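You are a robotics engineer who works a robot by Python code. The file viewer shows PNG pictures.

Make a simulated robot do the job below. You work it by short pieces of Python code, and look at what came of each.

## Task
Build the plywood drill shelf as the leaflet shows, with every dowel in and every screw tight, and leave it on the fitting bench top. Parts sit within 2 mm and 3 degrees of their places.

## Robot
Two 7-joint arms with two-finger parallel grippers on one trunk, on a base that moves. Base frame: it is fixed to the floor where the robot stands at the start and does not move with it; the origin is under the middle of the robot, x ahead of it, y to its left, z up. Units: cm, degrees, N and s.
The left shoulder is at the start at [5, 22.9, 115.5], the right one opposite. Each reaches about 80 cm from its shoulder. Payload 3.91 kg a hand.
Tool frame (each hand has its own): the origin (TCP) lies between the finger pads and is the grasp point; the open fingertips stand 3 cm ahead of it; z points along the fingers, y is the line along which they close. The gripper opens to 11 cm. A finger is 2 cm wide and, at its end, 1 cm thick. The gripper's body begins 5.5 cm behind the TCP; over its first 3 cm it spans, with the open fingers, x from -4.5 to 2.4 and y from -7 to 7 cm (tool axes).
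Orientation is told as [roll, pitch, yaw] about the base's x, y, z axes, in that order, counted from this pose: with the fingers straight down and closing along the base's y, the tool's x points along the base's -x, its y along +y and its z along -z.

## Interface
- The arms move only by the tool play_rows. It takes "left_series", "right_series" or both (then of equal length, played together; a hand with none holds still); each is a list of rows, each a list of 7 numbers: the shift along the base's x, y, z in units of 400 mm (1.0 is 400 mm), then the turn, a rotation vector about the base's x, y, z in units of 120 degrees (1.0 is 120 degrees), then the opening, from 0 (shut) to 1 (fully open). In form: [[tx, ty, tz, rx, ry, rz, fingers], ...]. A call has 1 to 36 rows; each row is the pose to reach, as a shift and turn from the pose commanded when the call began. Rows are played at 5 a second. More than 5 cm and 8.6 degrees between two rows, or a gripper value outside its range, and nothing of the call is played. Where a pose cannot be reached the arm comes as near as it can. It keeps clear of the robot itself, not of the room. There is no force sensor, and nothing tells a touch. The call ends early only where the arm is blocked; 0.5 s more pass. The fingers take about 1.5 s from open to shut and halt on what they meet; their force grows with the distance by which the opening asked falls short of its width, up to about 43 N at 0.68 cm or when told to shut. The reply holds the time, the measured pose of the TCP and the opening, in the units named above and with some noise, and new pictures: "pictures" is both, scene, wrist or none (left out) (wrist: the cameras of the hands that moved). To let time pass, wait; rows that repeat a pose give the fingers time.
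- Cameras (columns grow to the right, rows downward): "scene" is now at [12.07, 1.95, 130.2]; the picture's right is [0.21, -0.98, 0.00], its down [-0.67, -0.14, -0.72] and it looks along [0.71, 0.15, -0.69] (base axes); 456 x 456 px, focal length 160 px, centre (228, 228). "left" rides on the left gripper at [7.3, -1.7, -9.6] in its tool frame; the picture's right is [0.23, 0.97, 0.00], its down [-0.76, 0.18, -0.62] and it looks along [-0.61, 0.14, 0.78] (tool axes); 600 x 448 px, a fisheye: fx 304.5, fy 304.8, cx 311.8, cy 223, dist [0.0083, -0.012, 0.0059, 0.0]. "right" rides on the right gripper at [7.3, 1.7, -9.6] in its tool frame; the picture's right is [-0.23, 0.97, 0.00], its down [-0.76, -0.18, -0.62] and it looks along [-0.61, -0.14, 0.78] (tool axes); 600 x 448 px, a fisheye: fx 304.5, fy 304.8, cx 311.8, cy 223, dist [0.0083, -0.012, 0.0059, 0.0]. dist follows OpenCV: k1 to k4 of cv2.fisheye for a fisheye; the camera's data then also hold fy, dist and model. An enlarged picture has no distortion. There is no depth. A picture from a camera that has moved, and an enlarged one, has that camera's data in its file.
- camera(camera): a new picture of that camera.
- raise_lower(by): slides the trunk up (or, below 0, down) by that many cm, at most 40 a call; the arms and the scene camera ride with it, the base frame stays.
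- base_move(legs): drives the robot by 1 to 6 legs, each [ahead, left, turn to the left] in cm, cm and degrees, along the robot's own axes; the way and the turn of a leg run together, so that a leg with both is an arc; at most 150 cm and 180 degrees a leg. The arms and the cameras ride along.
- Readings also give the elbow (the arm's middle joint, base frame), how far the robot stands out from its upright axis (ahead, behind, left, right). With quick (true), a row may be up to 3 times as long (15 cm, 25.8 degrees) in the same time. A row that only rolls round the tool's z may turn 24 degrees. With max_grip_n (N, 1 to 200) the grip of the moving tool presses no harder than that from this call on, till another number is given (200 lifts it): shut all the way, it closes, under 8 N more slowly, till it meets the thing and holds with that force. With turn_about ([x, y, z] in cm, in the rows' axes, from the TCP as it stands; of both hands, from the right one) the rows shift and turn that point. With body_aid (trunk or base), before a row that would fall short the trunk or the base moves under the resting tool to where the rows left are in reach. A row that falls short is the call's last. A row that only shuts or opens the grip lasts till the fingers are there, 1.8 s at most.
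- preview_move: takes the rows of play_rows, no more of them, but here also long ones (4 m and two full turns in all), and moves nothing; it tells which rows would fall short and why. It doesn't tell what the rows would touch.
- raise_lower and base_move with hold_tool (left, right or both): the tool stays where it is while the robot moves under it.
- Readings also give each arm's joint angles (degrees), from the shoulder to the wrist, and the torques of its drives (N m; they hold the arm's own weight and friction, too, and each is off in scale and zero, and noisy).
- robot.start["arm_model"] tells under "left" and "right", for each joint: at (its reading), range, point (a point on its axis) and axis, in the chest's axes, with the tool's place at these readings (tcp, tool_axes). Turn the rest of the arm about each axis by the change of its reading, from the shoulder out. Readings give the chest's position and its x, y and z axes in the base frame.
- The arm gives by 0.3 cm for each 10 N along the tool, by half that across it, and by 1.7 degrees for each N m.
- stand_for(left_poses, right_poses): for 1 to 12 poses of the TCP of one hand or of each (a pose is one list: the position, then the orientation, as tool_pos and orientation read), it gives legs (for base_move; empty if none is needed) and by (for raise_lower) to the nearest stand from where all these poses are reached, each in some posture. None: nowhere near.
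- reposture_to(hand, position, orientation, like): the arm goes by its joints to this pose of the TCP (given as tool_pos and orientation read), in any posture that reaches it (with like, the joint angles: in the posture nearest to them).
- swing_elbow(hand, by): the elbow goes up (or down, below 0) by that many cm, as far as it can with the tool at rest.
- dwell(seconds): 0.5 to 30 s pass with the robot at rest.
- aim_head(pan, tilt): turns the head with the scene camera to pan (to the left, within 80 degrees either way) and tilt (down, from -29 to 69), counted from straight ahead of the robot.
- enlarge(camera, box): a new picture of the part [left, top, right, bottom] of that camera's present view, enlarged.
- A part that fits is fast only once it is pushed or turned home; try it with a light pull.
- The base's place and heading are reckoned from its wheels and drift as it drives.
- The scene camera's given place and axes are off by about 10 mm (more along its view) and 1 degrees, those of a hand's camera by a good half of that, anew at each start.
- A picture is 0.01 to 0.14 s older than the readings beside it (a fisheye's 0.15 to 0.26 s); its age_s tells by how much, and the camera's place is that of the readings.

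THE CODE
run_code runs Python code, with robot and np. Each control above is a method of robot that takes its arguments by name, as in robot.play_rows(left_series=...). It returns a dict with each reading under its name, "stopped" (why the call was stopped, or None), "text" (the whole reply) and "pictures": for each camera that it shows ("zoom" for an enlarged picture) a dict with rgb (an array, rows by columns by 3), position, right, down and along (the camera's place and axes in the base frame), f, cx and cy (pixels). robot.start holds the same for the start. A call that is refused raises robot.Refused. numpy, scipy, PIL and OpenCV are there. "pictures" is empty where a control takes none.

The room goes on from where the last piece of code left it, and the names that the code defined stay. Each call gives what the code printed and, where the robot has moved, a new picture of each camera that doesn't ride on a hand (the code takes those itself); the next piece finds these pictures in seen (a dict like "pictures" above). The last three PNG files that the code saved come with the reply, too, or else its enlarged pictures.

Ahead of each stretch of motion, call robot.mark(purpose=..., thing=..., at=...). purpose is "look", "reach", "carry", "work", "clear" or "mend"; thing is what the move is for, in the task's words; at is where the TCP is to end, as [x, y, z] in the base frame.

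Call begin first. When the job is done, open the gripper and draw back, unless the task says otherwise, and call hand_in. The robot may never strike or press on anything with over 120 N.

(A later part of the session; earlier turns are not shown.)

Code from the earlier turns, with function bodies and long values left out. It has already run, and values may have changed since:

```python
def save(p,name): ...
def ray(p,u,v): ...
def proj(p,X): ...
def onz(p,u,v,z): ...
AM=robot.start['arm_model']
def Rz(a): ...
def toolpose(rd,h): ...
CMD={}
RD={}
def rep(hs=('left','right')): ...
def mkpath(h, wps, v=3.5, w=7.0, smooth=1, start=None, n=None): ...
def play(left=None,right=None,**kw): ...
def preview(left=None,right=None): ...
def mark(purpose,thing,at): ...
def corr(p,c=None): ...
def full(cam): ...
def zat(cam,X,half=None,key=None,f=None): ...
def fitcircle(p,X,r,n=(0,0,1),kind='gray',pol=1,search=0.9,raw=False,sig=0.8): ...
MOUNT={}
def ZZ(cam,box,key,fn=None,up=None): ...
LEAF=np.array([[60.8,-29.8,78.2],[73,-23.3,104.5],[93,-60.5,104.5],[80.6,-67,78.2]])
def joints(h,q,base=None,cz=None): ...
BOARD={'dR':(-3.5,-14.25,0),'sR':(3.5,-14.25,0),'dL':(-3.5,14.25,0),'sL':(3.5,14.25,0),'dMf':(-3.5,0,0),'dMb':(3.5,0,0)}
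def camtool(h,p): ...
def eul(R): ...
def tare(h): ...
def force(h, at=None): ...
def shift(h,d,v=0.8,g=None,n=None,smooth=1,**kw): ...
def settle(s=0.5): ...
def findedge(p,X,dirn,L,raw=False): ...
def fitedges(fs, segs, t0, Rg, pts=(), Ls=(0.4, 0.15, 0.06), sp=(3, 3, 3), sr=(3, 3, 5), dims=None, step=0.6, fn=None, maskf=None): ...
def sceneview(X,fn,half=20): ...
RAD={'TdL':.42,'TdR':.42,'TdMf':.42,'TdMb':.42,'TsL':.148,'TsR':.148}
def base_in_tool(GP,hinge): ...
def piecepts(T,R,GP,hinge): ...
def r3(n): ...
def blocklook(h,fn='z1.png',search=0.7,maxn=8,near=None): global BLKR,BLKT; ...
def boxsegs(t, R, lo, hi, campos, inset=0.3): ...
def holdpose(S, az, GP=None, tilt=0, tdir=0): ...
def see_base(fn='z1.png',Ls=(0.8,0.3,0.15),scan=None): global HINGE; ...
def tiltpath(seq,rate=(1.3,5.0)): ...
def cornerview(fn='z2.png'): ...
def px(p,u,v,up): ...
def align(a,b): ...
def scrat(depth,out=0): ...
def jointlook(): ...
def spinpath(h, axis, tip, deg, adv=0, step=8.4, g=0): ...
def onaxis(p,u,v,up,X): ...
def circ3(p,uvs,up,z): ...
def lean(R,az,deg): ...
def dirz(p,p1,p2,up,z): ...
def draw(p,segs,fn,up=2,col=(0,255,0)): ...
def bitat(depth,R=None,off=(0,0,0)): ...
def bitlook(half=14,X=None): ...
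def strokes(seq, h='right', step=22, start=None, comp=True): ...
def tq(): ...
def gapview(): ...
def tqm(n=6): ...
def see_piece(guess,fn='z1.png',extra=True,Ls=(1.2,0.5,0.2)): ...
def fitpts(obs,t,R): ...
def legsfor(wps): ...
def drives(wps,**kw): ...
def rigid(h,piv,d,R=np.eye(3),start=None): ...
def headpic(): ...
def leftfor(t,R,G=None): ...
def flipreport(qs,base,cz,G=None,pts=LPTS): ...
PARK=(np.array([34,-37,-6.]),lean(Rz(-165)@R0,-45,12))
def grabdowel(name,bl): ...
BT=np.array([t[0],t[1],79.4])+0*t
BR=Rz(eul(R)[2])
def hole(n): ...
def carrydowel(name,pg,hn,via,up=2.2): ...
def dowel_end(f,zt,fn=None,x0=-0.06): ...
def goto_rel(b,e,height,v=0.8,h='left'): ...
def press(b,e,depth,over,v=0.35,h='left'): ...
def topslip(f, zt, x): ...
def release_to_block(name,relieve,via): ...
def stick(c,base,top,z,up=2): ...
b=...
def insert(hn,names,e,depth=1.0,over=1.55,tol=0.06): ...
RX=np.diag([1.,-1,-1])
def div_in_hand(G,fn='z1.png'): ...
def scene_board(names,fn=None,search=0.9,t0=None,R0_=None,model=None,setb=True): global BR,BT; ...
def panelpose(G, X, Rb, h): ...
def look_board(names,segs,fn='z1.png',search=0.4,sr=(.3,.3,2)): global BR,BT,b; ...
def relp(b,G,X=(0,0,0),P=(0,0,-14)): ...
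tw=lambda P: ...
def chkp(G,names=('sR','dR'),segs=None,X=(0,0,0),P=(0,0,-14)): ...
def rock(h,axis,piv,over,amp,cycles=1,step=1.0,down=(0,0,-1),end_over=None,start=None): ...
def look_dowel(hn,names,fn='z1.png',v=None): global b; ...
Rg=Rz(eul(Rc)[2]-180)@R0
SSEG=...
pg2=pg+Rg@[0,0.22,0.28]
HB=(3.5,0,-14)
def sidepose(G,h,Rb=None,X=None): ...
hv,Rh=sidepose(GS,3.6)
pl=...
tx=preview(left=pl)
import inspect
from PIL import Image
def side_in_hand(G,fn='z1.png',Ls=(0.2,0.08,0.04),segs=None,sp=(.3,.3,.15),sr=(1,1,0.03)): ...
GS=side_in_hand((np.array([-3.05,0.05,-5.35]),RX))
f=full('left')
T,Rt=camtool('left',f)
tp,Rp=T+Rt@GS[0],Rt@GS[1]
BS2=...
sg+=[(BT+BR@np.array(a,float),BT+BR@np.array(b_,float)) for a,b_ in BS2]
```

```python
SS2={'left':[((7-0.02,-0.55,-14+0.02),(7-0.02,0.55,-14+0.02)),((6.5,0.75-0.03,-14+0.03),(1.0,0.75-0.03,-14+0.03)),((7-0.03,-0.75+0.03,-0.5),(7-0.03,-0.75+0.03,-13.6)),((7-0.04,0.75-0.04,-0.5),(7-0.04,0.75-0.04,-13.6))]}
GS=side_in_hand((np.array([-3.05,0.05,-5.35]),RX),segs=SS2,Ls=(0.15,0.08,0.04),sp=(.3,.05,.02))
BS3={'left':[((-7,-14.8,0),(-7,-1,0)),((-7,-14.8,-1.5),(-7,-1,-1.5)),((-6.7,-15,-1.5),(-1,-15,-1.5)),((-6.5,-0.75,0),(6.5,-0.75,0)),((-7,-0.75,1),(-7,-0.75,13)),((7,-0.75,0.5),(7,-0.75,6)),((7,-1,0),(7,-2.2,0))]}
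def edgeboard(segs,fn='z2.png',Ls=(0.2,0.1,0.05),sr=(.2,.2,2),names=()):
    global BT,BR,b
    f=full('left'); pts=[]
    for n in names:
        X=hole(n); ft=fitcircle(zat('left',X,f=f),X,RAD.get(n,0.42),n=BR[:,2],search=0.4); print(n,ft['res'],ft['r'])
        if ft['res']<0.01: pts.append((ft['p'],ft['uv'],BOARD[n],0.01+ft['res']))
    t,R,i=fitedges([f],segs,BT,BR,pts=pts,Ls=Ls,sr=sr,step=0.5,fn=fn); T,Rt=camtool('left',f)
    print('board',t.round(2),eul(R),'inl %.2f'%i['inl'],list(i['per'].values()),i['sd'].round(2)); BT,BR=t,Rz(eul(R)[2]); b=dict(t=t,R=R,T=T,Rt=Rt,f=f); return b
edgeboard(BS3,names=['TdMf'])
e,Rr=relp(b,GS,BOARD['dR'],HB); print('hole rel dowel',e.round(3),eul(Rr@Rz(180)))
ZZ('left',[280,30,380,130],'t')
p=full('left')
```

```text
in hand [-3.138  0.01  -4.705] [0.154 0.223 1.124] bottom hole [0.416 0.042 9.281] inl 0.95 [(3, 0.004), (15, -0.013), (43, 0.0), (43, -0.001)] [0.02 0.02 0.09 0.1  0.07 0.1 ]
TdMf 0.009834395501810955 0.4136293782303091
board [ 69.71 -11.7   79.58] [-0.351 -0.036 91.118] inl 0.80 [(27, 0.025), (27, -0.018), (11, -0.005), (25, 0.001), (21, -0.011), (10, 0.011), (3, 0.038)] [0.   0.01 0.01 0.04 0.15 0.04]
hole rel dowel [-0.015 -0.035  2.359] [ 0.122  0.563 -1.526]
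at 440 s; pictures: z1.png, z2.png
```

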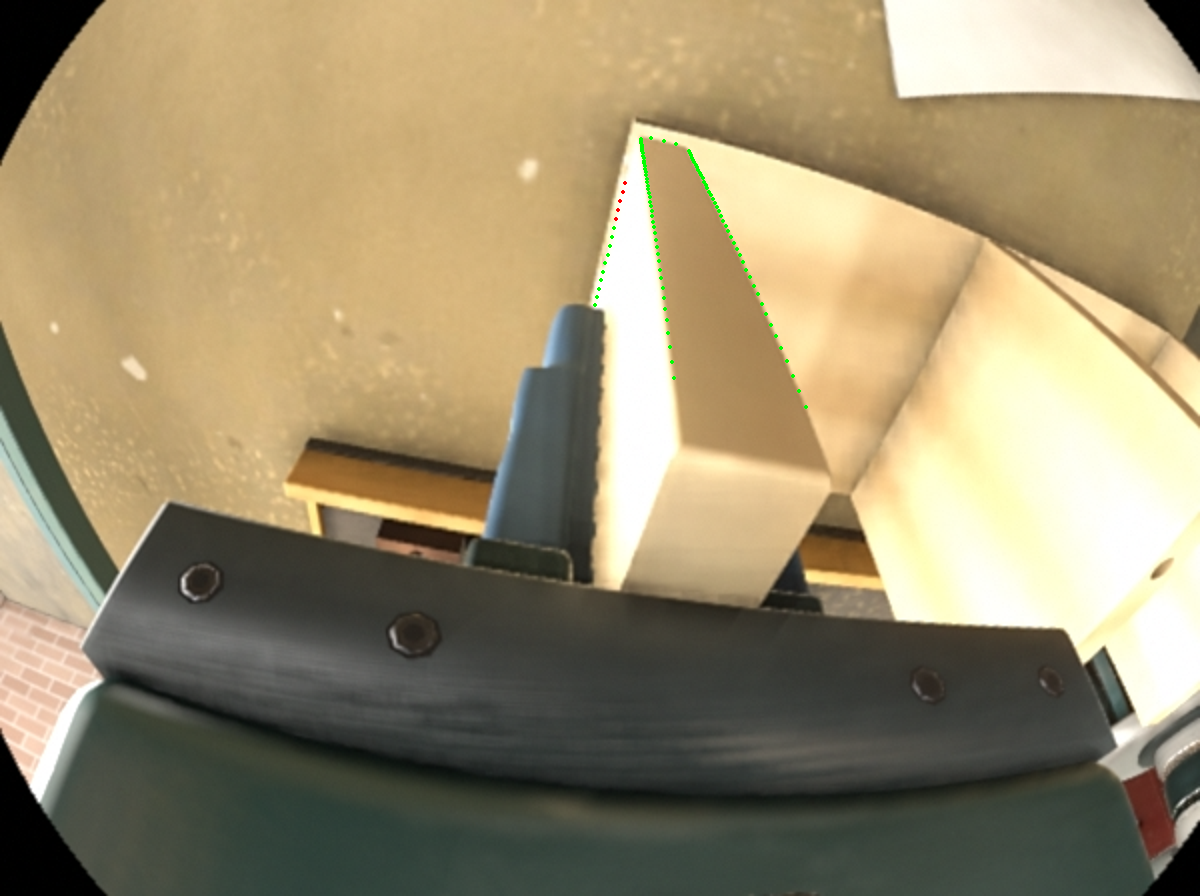

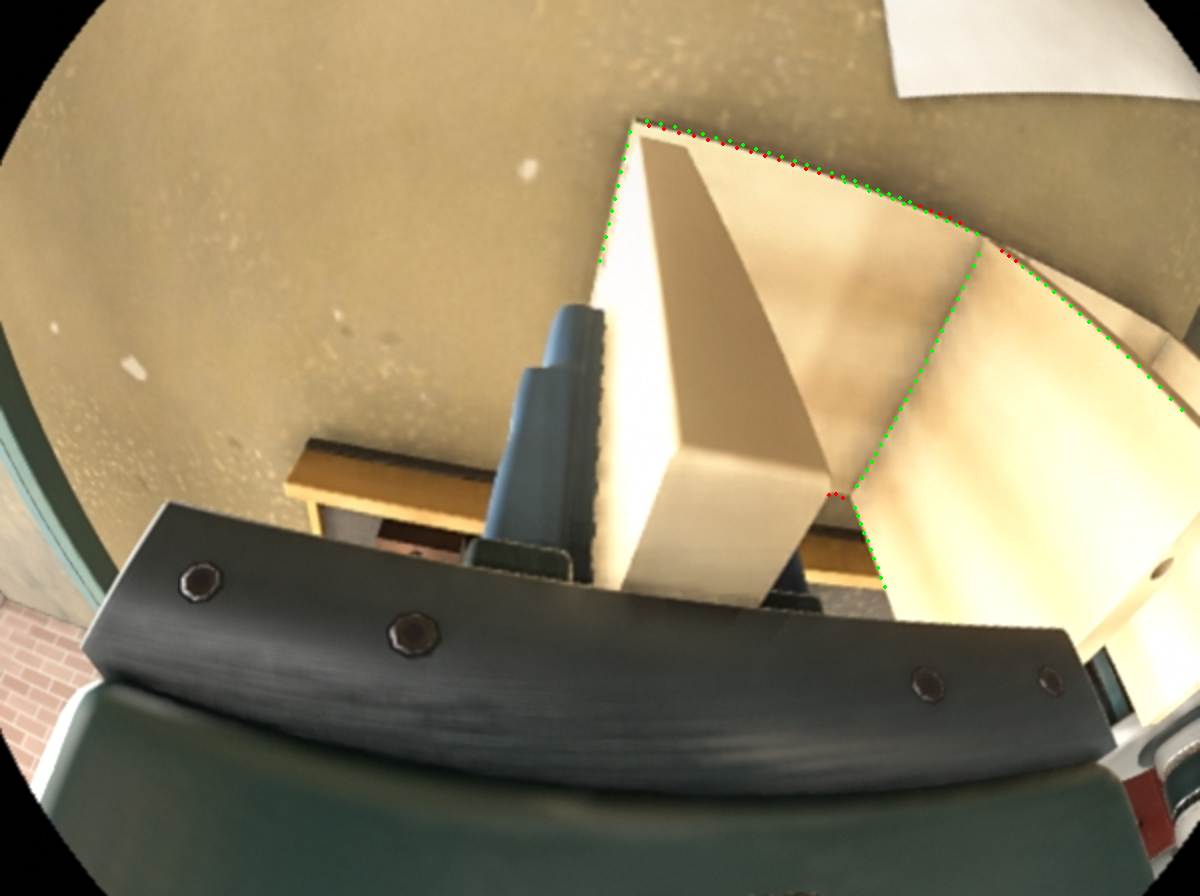

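```python
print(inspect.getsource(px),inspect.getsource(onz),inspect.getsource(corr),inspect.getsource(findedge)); print(MOUNT)
p=ZZ('left',[280,30,380,130],'t','z3.png',2)
T,Rt=camtool('left',full('left'))
def toolray(p,u,v,up=2):
    o,d=ray(corr(p),(u+.5)/up-.5,(v+.5)/up-.5); return Rt.T@(o-T),Rt.T@d
def atz(p,u,v,z,up=2):
    o,d=toolray(p,u,v,up); return o+d*(z-o[2])/d[2]
for z in (8.65,8.9):
  print(z,[atz(p,u,v,z).round(3) for u,v in [(490,529),(707,586),(465,545),(719,598),(322,1199)]])
zb=T[2]-79.5; print('zb',zb)
for u,v,dz in [(461,448,0),(1199,642,0),(457,414,1.5),(1199,608,1.5),(293,1199,1.5),(305,1199,0)]: print(atz(p,u,v,zb+dz).round(3))
```

```text
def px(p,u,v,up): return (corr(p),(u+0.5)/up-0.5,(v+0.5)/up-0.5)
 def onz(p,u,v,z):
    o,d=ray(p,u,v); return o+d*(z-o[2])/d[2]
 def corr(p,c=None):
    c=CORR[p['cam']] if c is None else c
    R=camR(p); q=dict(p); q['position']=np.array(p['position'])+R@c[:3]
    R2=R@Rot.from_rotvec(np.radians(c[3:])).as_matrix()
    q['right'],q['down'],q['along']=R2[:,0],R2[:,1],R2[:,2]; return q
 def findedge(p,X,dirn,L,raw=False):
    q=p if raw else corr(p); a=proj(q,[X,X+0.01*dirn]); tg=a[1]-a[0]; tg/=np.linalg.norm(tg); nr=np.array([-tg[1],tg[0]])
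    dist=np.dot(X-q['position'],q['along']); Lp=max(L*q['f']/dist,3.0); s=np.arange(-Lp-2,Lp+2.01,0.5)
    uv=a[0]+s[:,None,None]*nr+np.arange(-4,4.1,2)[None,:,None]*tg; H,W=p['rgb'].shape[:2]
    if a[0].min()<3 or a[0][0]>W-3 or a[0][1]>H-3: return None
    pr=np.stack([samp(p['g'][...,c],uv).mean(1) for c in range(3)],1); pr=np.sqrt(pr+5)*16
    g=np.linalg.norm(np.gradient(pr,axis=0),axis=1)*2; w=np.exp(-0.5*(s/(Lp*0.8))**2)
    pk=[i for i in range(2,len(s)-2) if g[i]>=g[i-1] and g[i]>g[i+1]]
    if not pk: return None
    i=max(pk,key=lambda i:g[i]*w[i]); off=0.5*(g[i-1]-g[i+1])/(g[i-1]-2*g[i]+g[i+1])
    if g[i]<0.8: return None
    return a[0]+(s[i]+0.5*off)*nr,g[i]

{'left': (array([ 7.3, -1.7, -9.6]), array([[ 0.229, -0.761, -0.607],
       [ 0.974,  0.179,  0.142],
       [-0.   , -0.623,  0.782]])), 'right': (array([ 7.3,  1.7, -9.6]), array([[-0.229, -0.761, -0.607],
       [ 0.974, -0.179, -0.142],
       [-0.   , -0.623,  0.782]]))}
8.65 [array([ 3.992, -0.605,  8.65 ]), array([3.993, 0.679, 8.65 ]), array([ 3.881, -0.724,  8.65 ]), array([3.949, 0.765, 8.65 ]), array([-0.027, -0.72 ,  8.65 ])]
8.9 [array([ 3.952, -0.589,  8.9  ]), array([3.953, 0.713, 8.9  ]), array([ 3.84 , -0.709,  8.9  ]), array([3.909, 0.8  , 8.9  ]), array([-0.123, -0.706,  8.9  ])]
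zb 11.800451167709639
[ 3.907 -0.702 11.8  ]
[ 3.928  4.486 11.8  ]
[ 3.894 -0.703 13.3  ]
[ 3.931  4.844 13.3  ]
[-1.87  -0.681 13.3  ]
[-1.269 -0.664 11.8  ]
at 440 s; pictures: z3.png
```

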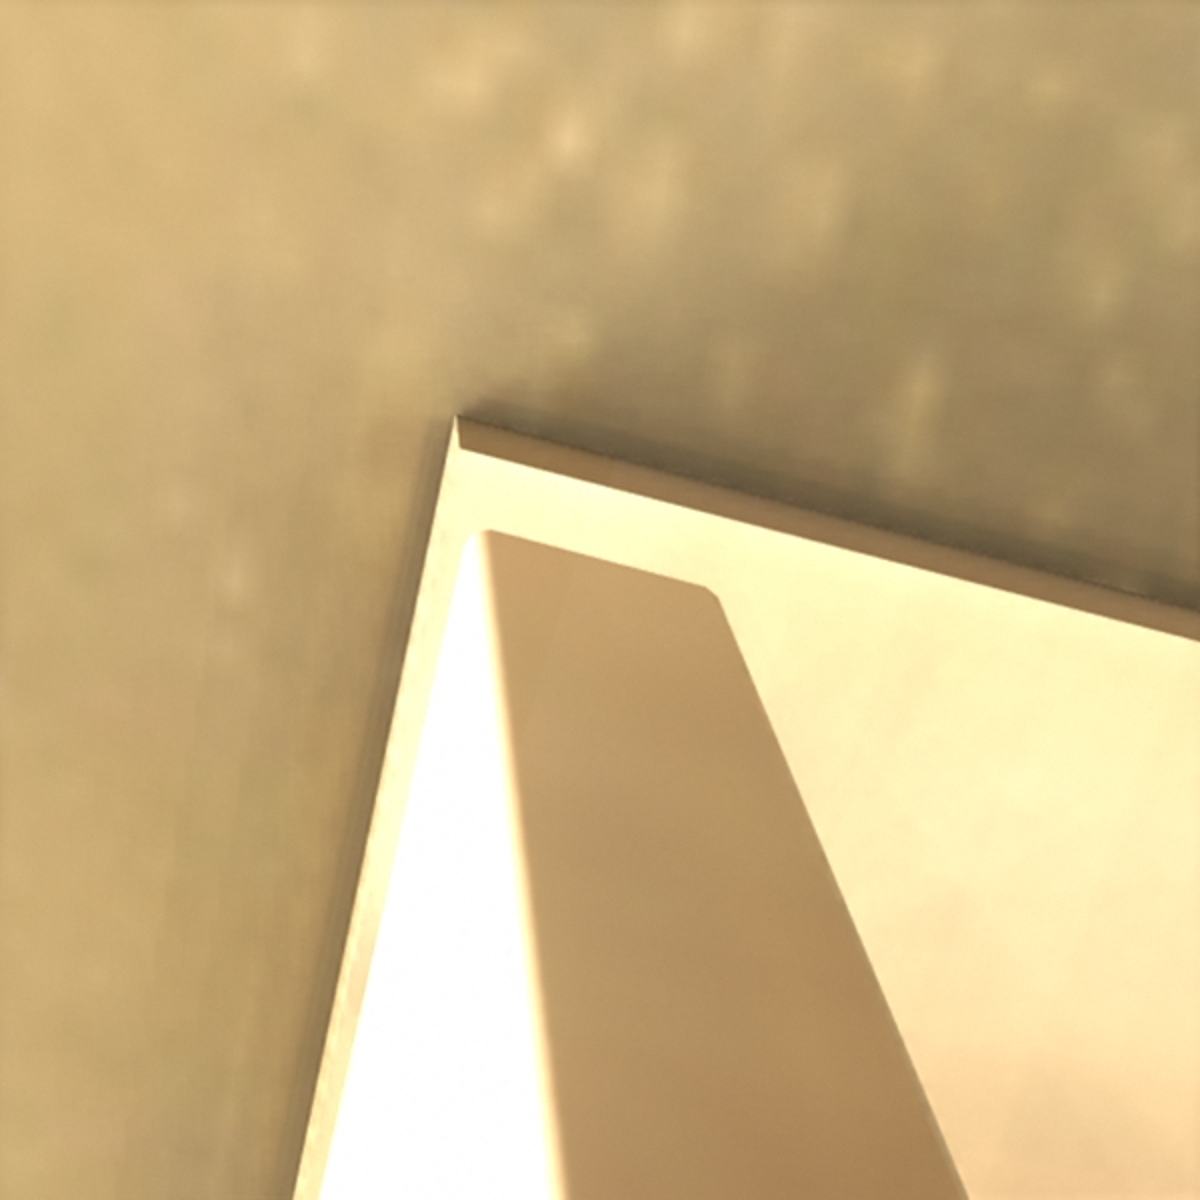

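```python
GS=(np.array([-3.0,0.03,-5.35]),RX)
def chks(names=()):
    edgeboard(BS3,names=names,fn=None); e,Rr=relp(b,GS,BOARD['dR'],HB); print('hole rel dowel',e.round(3),eul(Rr@Rz(180)),'F',(b['R'].T@force('left')).round(1),'err',(toolpose(RD,'left')[0]-CMD['left'][0]).round(2)); return e
tare('left'); e=chks(['TdMf'])
d=b['R']@np.array([-e[0],-e[1],2.2-e[2]]); print(d)
mark('carry','second side panel',CMD['left'][0]+d-[0,0,2.7])
play(left=mkpath('left',[(CMD['left'][0]+d,Rz(0.3)@CMD['left'][1],None)],v=0.4)); settle()
e=chks(['TdMf']); p=ZZ('left',[280,30,380,130],'t','z3.png',2)
```

```text
TdMf 0.006714235140503927 0.4131361075000578
board [ 69.71 -11.7   79.58] [-0.355 -0.035 91.123] inl 0.81 [(27, 0.025), (27, -0.018), (11, -0.006), (25, 0.001), (22, -0.011), (11, 0.01), (3, 0.038)] [0.   0.01 0.01 0.04 0.14 0.04]
hole rel dowel [-0.096 -0.05   2.99 ] [ 0.287  0.333 -0.408] F [0. 0. 0.] err [ 0.11  0.03 -0.51]
[-0.047  0.095 -0.79 ]
TdMf 0.00757923856408018 0.42625662488997024
board [ 69.84 -11.85  79.63] [-0.387  0.05  91.191] inl 0.78 [(27, 0.023), (27, -0.019), (11, -0.006), (25, 0.002), (20, -0.011), (10, 0.007), (3, -0.085)] [0.   0.01 0.01 0.04 0.13 0.03]
hole rel dowel [0.048 0.05  2.307] [ 0.323  0.284 -0.375] F [-0.6  0.2  0.8] err [-0.04  0.11 -0.27]
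at 441 s; pictures: scene, z3.png
```

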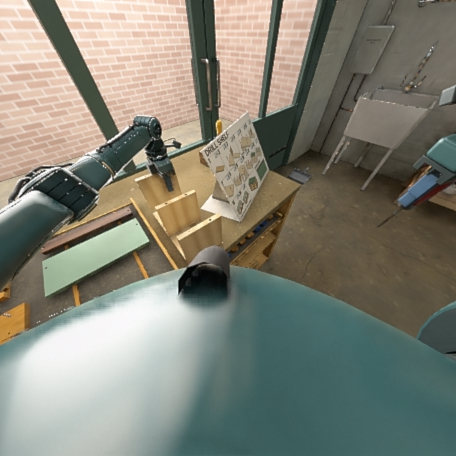

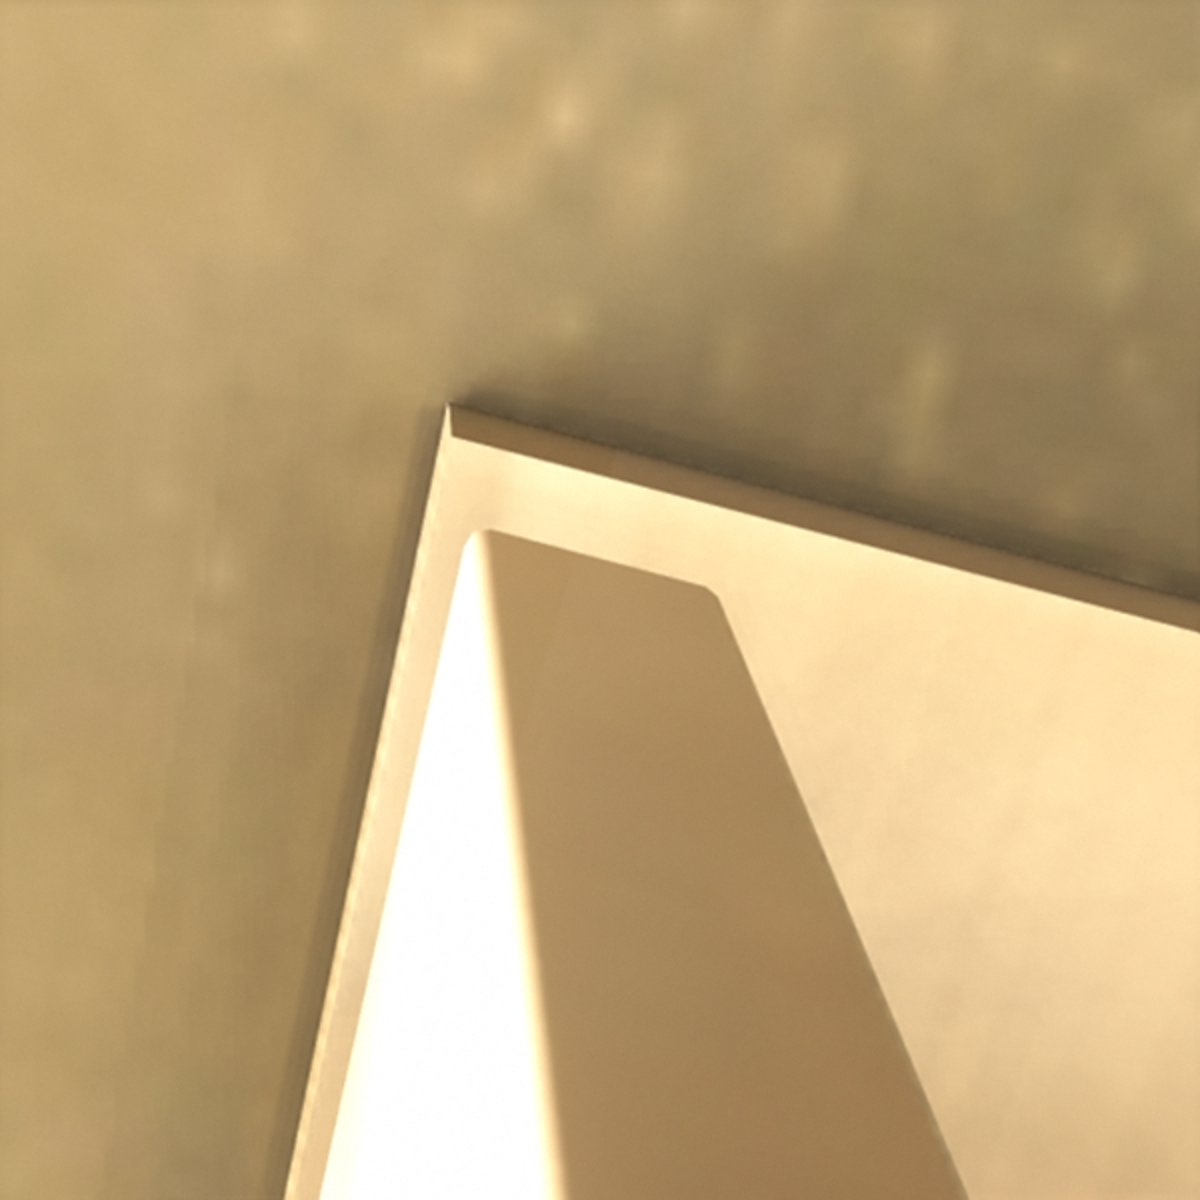

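```python
d=b['R']@np.array([-e[0]*0.8,-e[1]*1.0,-1.4]); p0=CMD['left'][0]
mark('work','second side panel',p0+[0,0,-2.5])
play(left=mkpath('left',[(p0+d*[1,1,0.2],Rz(0.2)@CMD['left'][1],None,0.25),(p0+d,None,None,0.35)])); settle()
e=chks(); p=ZZ('left',[280,30,380,130],'t','z3.png',2)
```

```text
board [ 69.73 -11.74  79.55] [-0.225 -0.033 91.155] inl 0.80 [(27, 0.023), (27, -0.019), (11, -0.005), (26, 0.001), (18, -0.015), (10, 0.009), (2, -0.054)] [0.   0.01 0.01 0.04 0.15 0.04]
hole rel dowel [0.022 0.018 1.206] [0.25  0.297 0.085] F [-1.5 -0.7 -6.2] err [-0.    0.25 -0.06]
at 443 s; pictures: scene, z3.png
```

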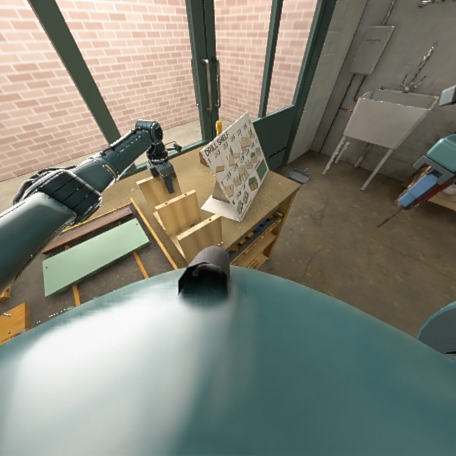

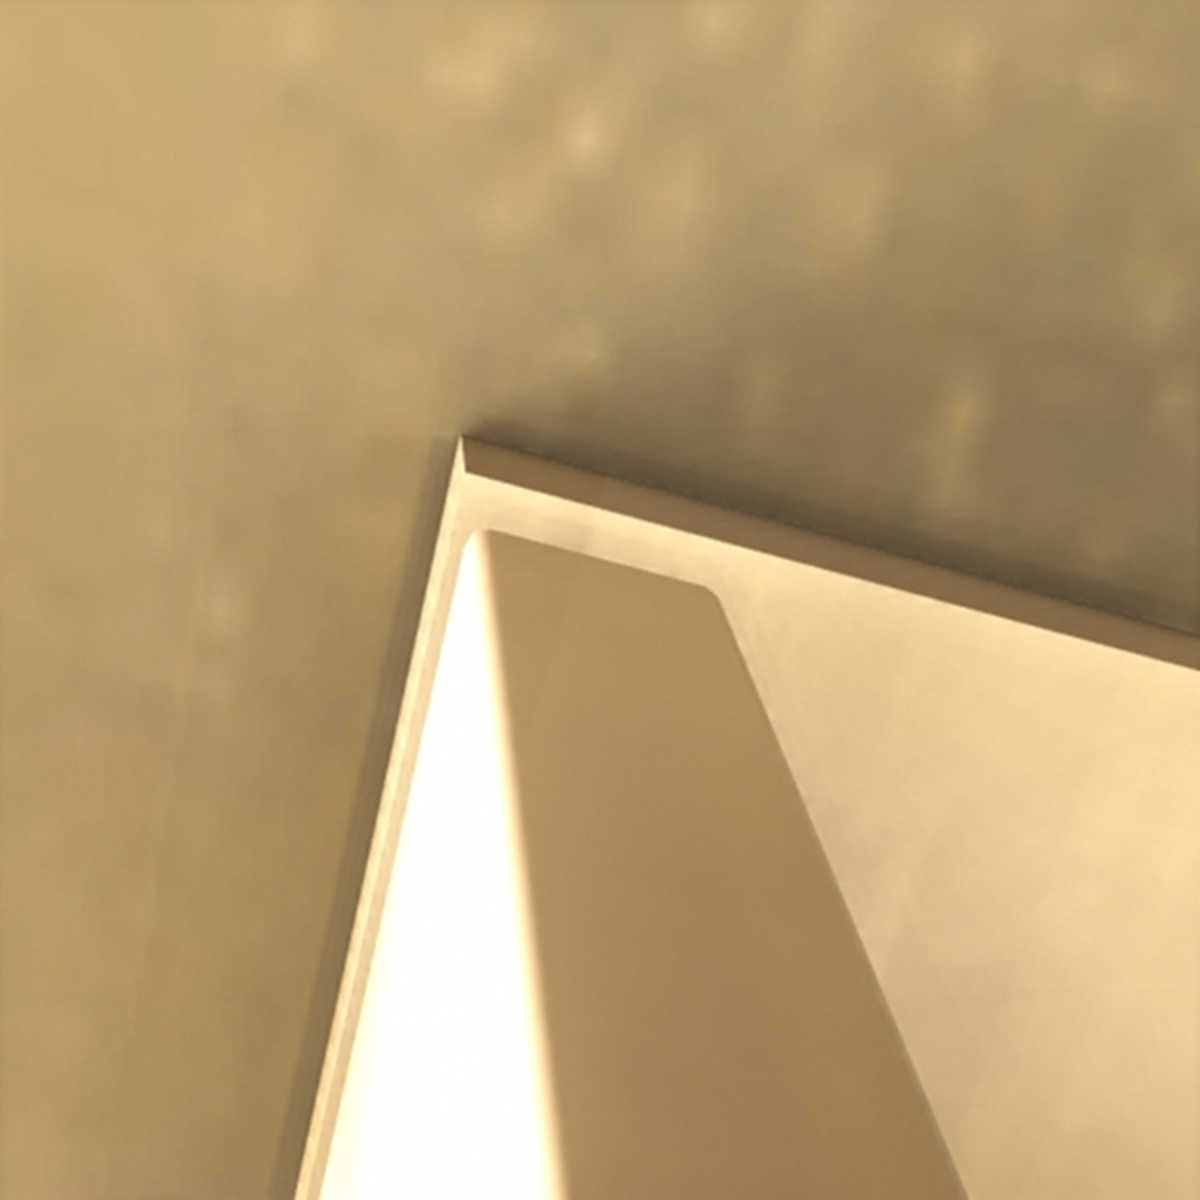

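```python
p0=CMD['left'][0].copy(); PRESS0=p0.copy()
play(left=mkpath('left',[(p0+[0,0,-3.5],None,None,0.35)])); settle()
e=chks(); rep(('left',)); p=ZZ('left',[280,30,380,130],'t','z3.png',2); sceneview(hole('sR')+[0,0,0],'z2.png',half=20)
```

```text
board [ 69.69 -11.82  79.63] [ 0.073 -0.003 91.223] inl 0.80 [(27, 0.022), (27, -0.016), (11, -0.004), (26, 0.002), (16, -0.013), (7, 0.016), (2, -0.035)] [0.   0.01 0.01 0.05 0.15 0.04]
hole rel dowel [ 0.001  0.023 -0.125] [-0.337  0.206  0.026] F [ -6.9  -2.  -38.6] err [-0.09  0.02  2.04]
t 446.4 stopped None base [19.51, 6.28, -37.1] chest z 115.48
left [ 84.01 -14.55  88.05] [-0.2, 0.1, 91.3] w 1.45 err [-0.09  0.02  2.04] [-0.1 -0.2 -0. ] 
    q [73.1, 14.3, -60.0, 34.7, 59.9, -90.2, 144.3] elbow [64.8, 8.6, 107.64]
at 446 s; pictures: scene, z3.png, z2.png
```

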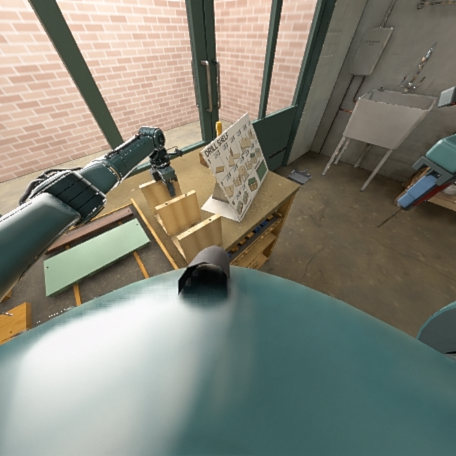

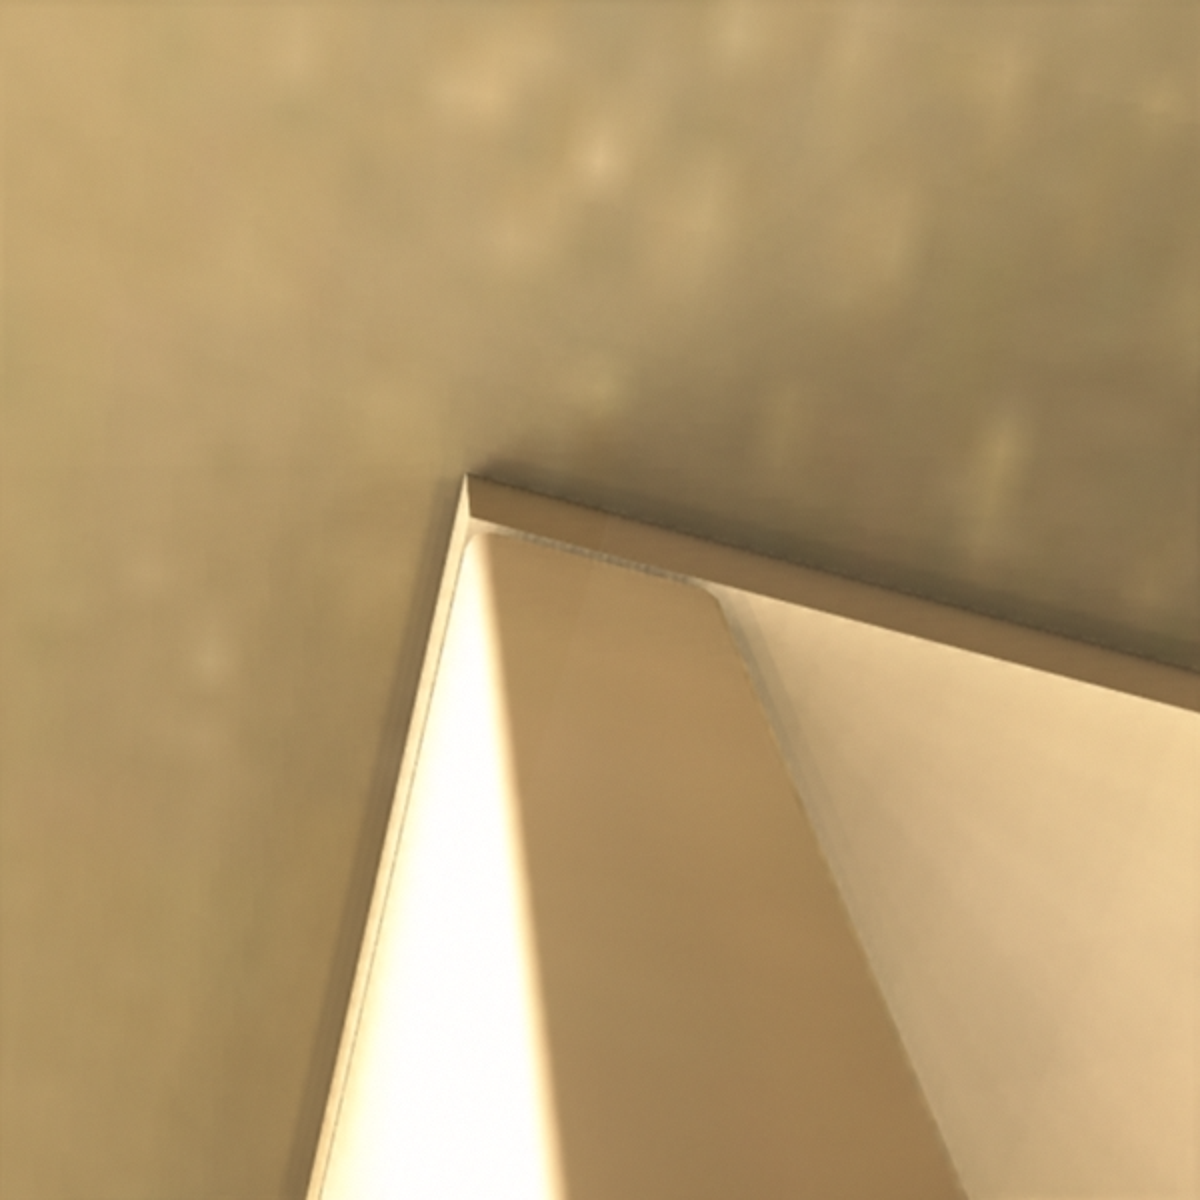

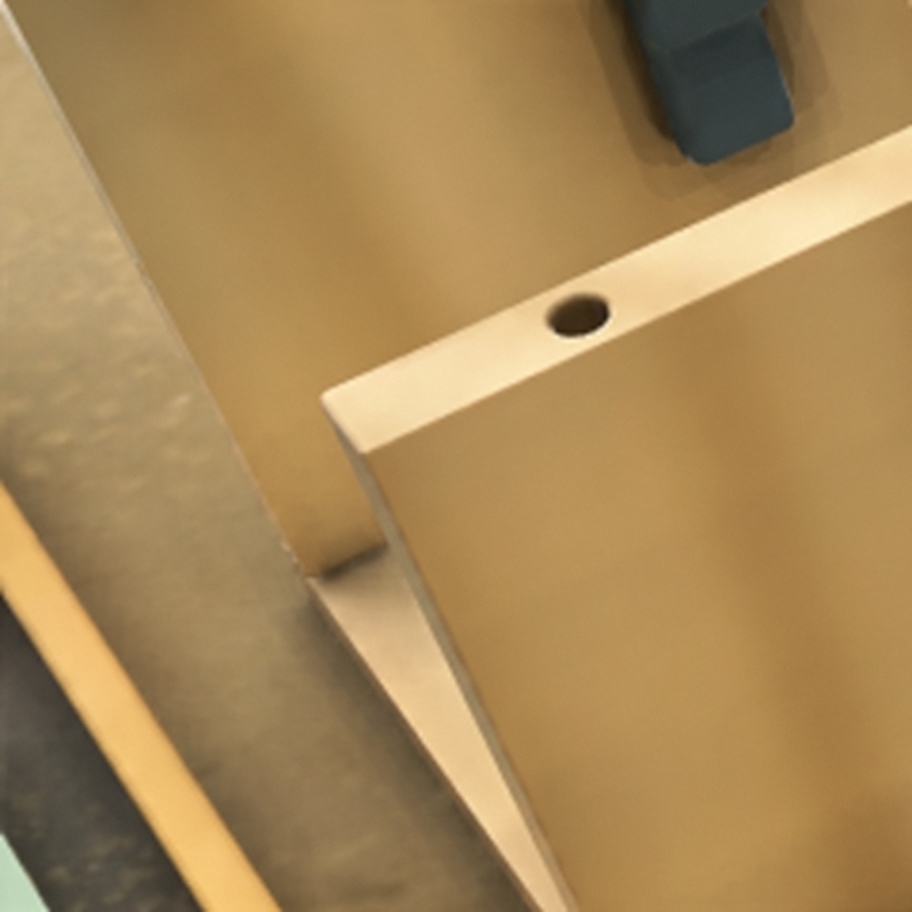

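```python
shift('left',[0,0,-0.6],v=0.3); settle()
e=chks(); rep(('left',)); p=ZZ('left',[305,55,365,115],'t','z3.png',2); sceneview(BT+BR@np.array([7,-13.5,0]),'z2.png',half=10)
```

```text
board [ 69.85 -11.74  79.62] [ 0.181 -0.216 91.053] inl 0.86 [(27, 0.023), (27, -0.009), (11, -0.0), (26, 0.0), (15, -0.006), (7, 0.06), (3, -0.072)] [0.01 0.01 0.01 0.05 0.18 0.05]
hole rel dowel [ 0.013  0.025 -0.255] [-0.33   0.258  0.168] F [ -9.3  -5.7 -45.6] err [-0.06  0.03  2.67]
t 447.7 stopped None base [19.51, 6.28, -37.1] chest z 115.47
left [ 84.04 -14.54  88.08] [-0.1, 0.0, 91.3] w 1.45 err [-0.06  0.03  2.67] [ 0.  -0.1 -0. ] 
    q [73.3, 13.6, -60.0, 33.0, 59.7, -89.8, 143.5] elbow [64.57, 7.97, 107.58]
at 448 s; pictures: scene, z3.png, z2.png
```

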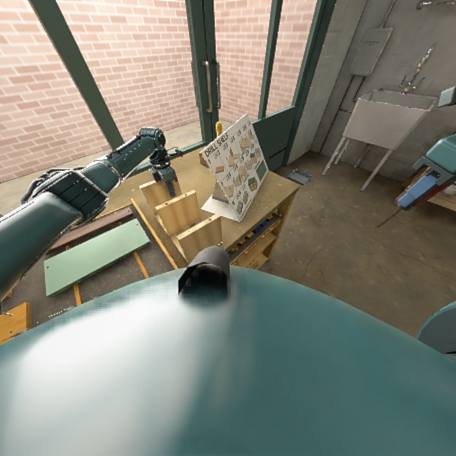

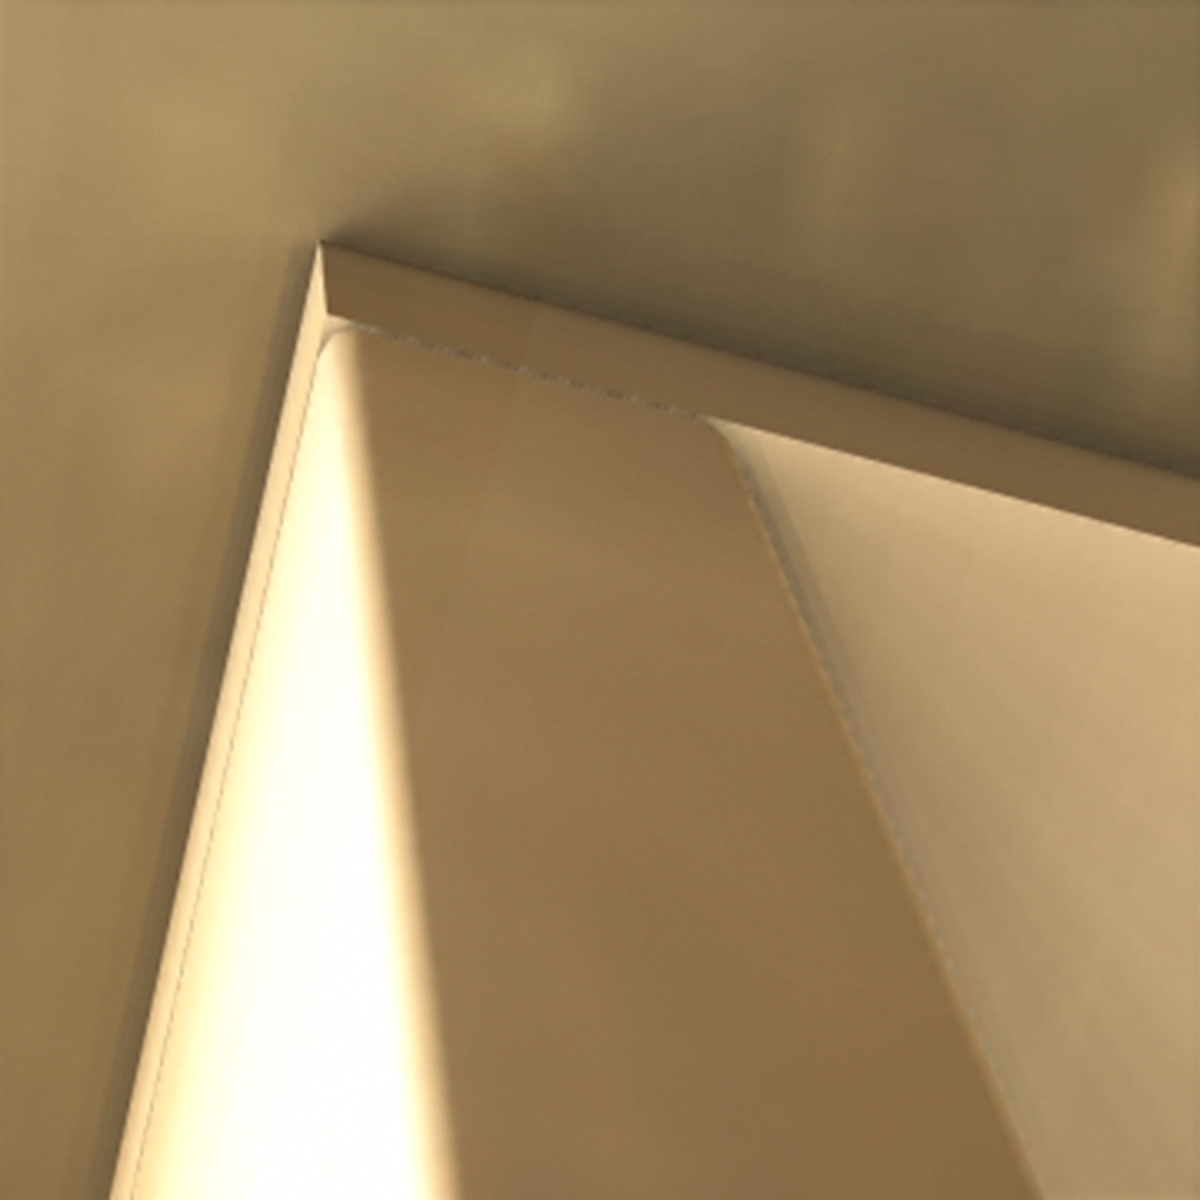

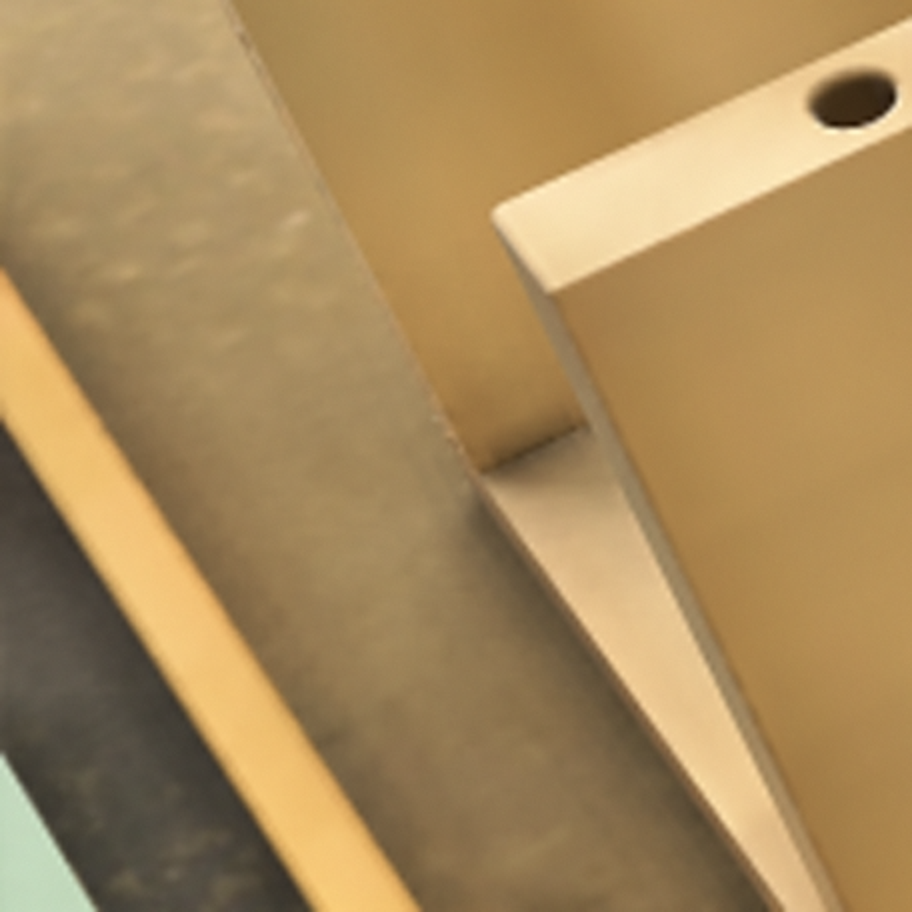

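```python
mark('clear','second side panel',CMD['left'][0]+[0,0,2.5])
shift('left',[0,0,2.5],v=1.0)
rep(('left',))
print(LEAF,PARK)
```

```text
t 448.9 stopped None base [19.51, 6.28, -37.1] chest z 115.66
left [ 84.04 -14.54  88.08] [-0.2, 0.0, 91.3] w 1.45 err [-0.06  0.03  0.17] [ 0.  -0.2 -0. ] 
    q [72.6, 15.1, -59.6, 36.7, 59.5, -90.9, 145.2] elbow [64.99, 8.62, 107.63]
[[ 60.8 -29.8  78.2]
 [ 73.  -23.3 104.5]
 [ 93.  -60.5 104.5]
 [ 80.6 -67.   78.2]] (array([ 34., -37.,  -6.]), array([[ 0.958,  0.245,  0.147],
       [ 0.267, -0.953, -0.147],
       [ 0.104,  0.18 , -0.978]]))
at 449 s; pictures: scene
```

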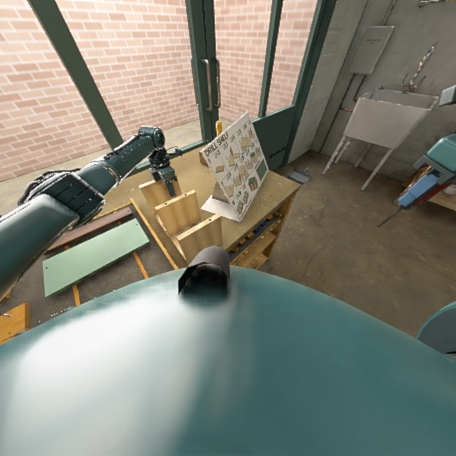

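```python
f=full('scene'); print(corr(f)['position'])
pA=ZZ('scene',[125,110,225,210],'a','z1.png',2)
pB=ZZ('scene',[170,130,270,230],'b','z2.png',2)
T,Rt=toolpose(RD,'left')
for v in [(7.3,-1.7,-9.6),(0,0,0),(0,0,-5.5),(2.4,7,-5.5),(-4.5,7,-5.5),(0,0,-20)]: print(v,((proj(corr(pA),T+Rt@np.array(v))[0]+.5)*2).round(0))
print(((proj(corr(pB),LEAF)+.5)*2).round(0)); print(AM['left']['range']); print([j.round(1) for j in joints('left',np.array(RD['left_joint angles']))])
```

```text
[ 28.272  -0.992 127.933]
(7.3, -1.7, -9.6) [489. 435.]
(0, 0, 0) [411. 715.]
(0, 0, -5.5) [373. 605.]
(2.4, 7, -5.5) [508. 663.]
(-4.5, 7, -5.5) [343. 733.]
(0, 0, -20) [239. 222.]
[[ 597.  835.]
 [ 244.  195.]
 [ 681. -174.]
 [ 860.  366.]]
[[-66.0, 170.0], [-23.0, 147.0], [-147.0, 147.0], [2.0, 144.0], [-164.0, 164.0], [-115.0, 115.0], [-172.0, 172.0]]
[array([ 37.3,  21.5, 115.7]), array([ 64.5,   9. , 107.6]), array([ 83.6, -14.2, 107.1]), array([ 83.7, -14.2,  88.1])]
at 449 s; pictures: z1.png, z2.png
```

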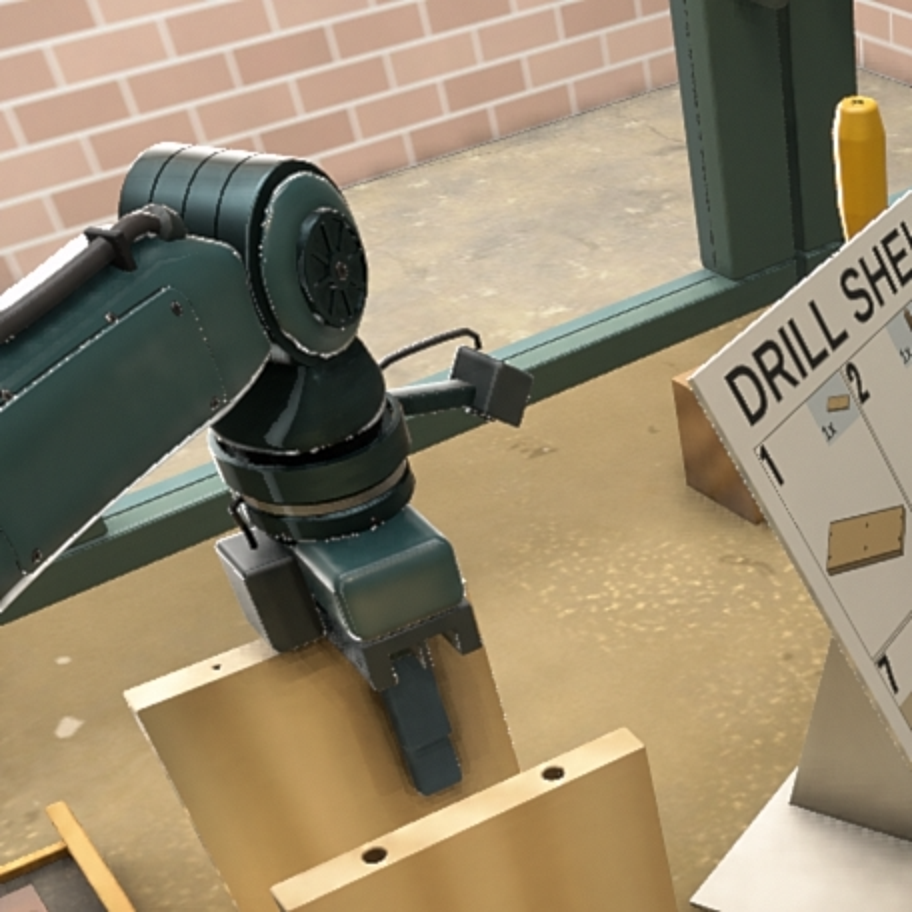

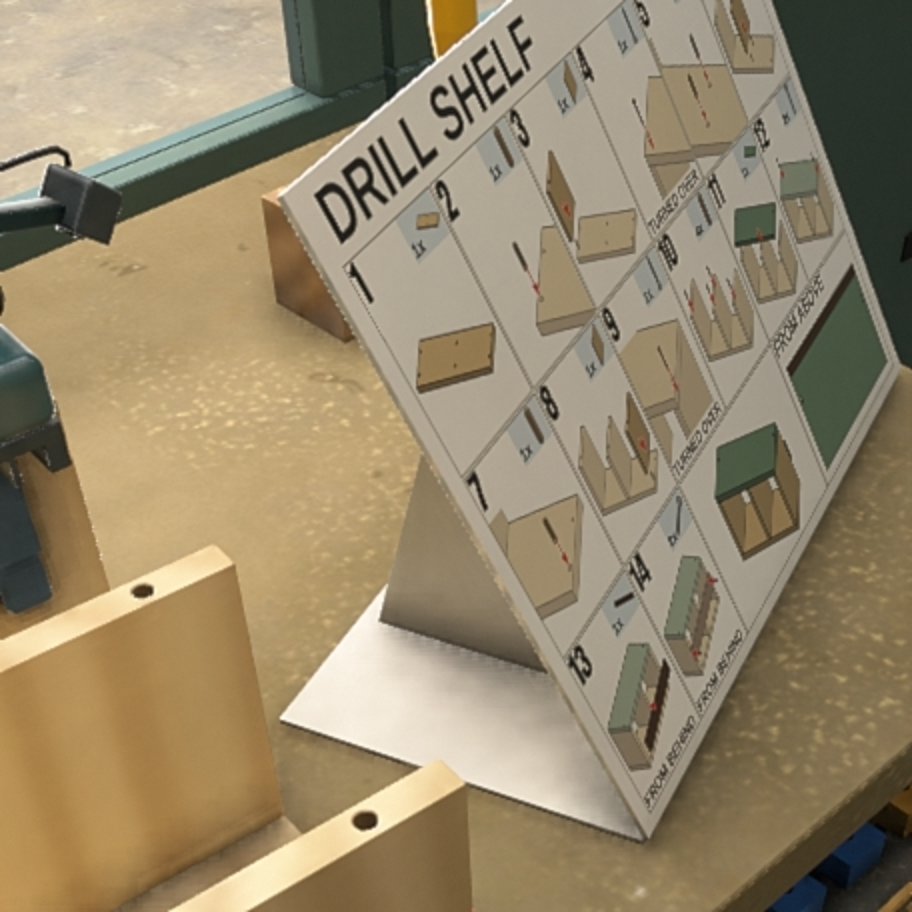

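```python
TL=onz(*px(pB,281,197,2),104.4); BL=onz(*px(pB,646,841,2),78.1); FC=onz(*px(pB,280,721,2),78.1); BRc=onz(*px(pB,899,372,2),78.1)
print(TL,BL,FC,BRc)
print('divider top holes',onz(*px(pA,553,773,2),93.5),onz(*px(pA,374,855,2),93.5),hole('TdMf'),hole('TdMb'))
print('cam corners',[(Rt.T@(onz(*px(pA,u,v,2),z)-T)).round(1) for u,v,z in [(532,372,99.3),(520,427,97.3)]])
o,d=ray(*px(pA,532,372,2)); 
for s in range(55,68,2): print(s,(Rt.T@(o+s*d-T)).round(1))
pC=ZZ('scene',[30,200,170,340],'c','z1.png',2)
```

```text
[ 72.233 -24.288 104.4  ] [ 59.197 -31.365  78.1  ] [ 75.956 -22.34   78.1  ] [ 78.652 -68.498  78.1  ]
divider top holes [ 70.078 -15.333  93.5  ] [69.984 -8.339 93.5  ] [ 69.911 -15.236  93.624] [69.783 -8.237 93.624]
cam corners [array([ 10. ,  -2.1, -11.2]), array([ 8.9, -2.2, -9.2])]
55 [  5.    9.4 -17. ]
57 [  5.7   7.8 -16.2]
59 [  6.4   6.1 -15.4]
61 [  7.1   4.4 -14.5]
63 [  7.9   2.8 -13.7]
65 [  8.6   1.1 -12.8]
67 [  9.3  -0.6 -12. ]
at 449 s; pictures: z1.png
```

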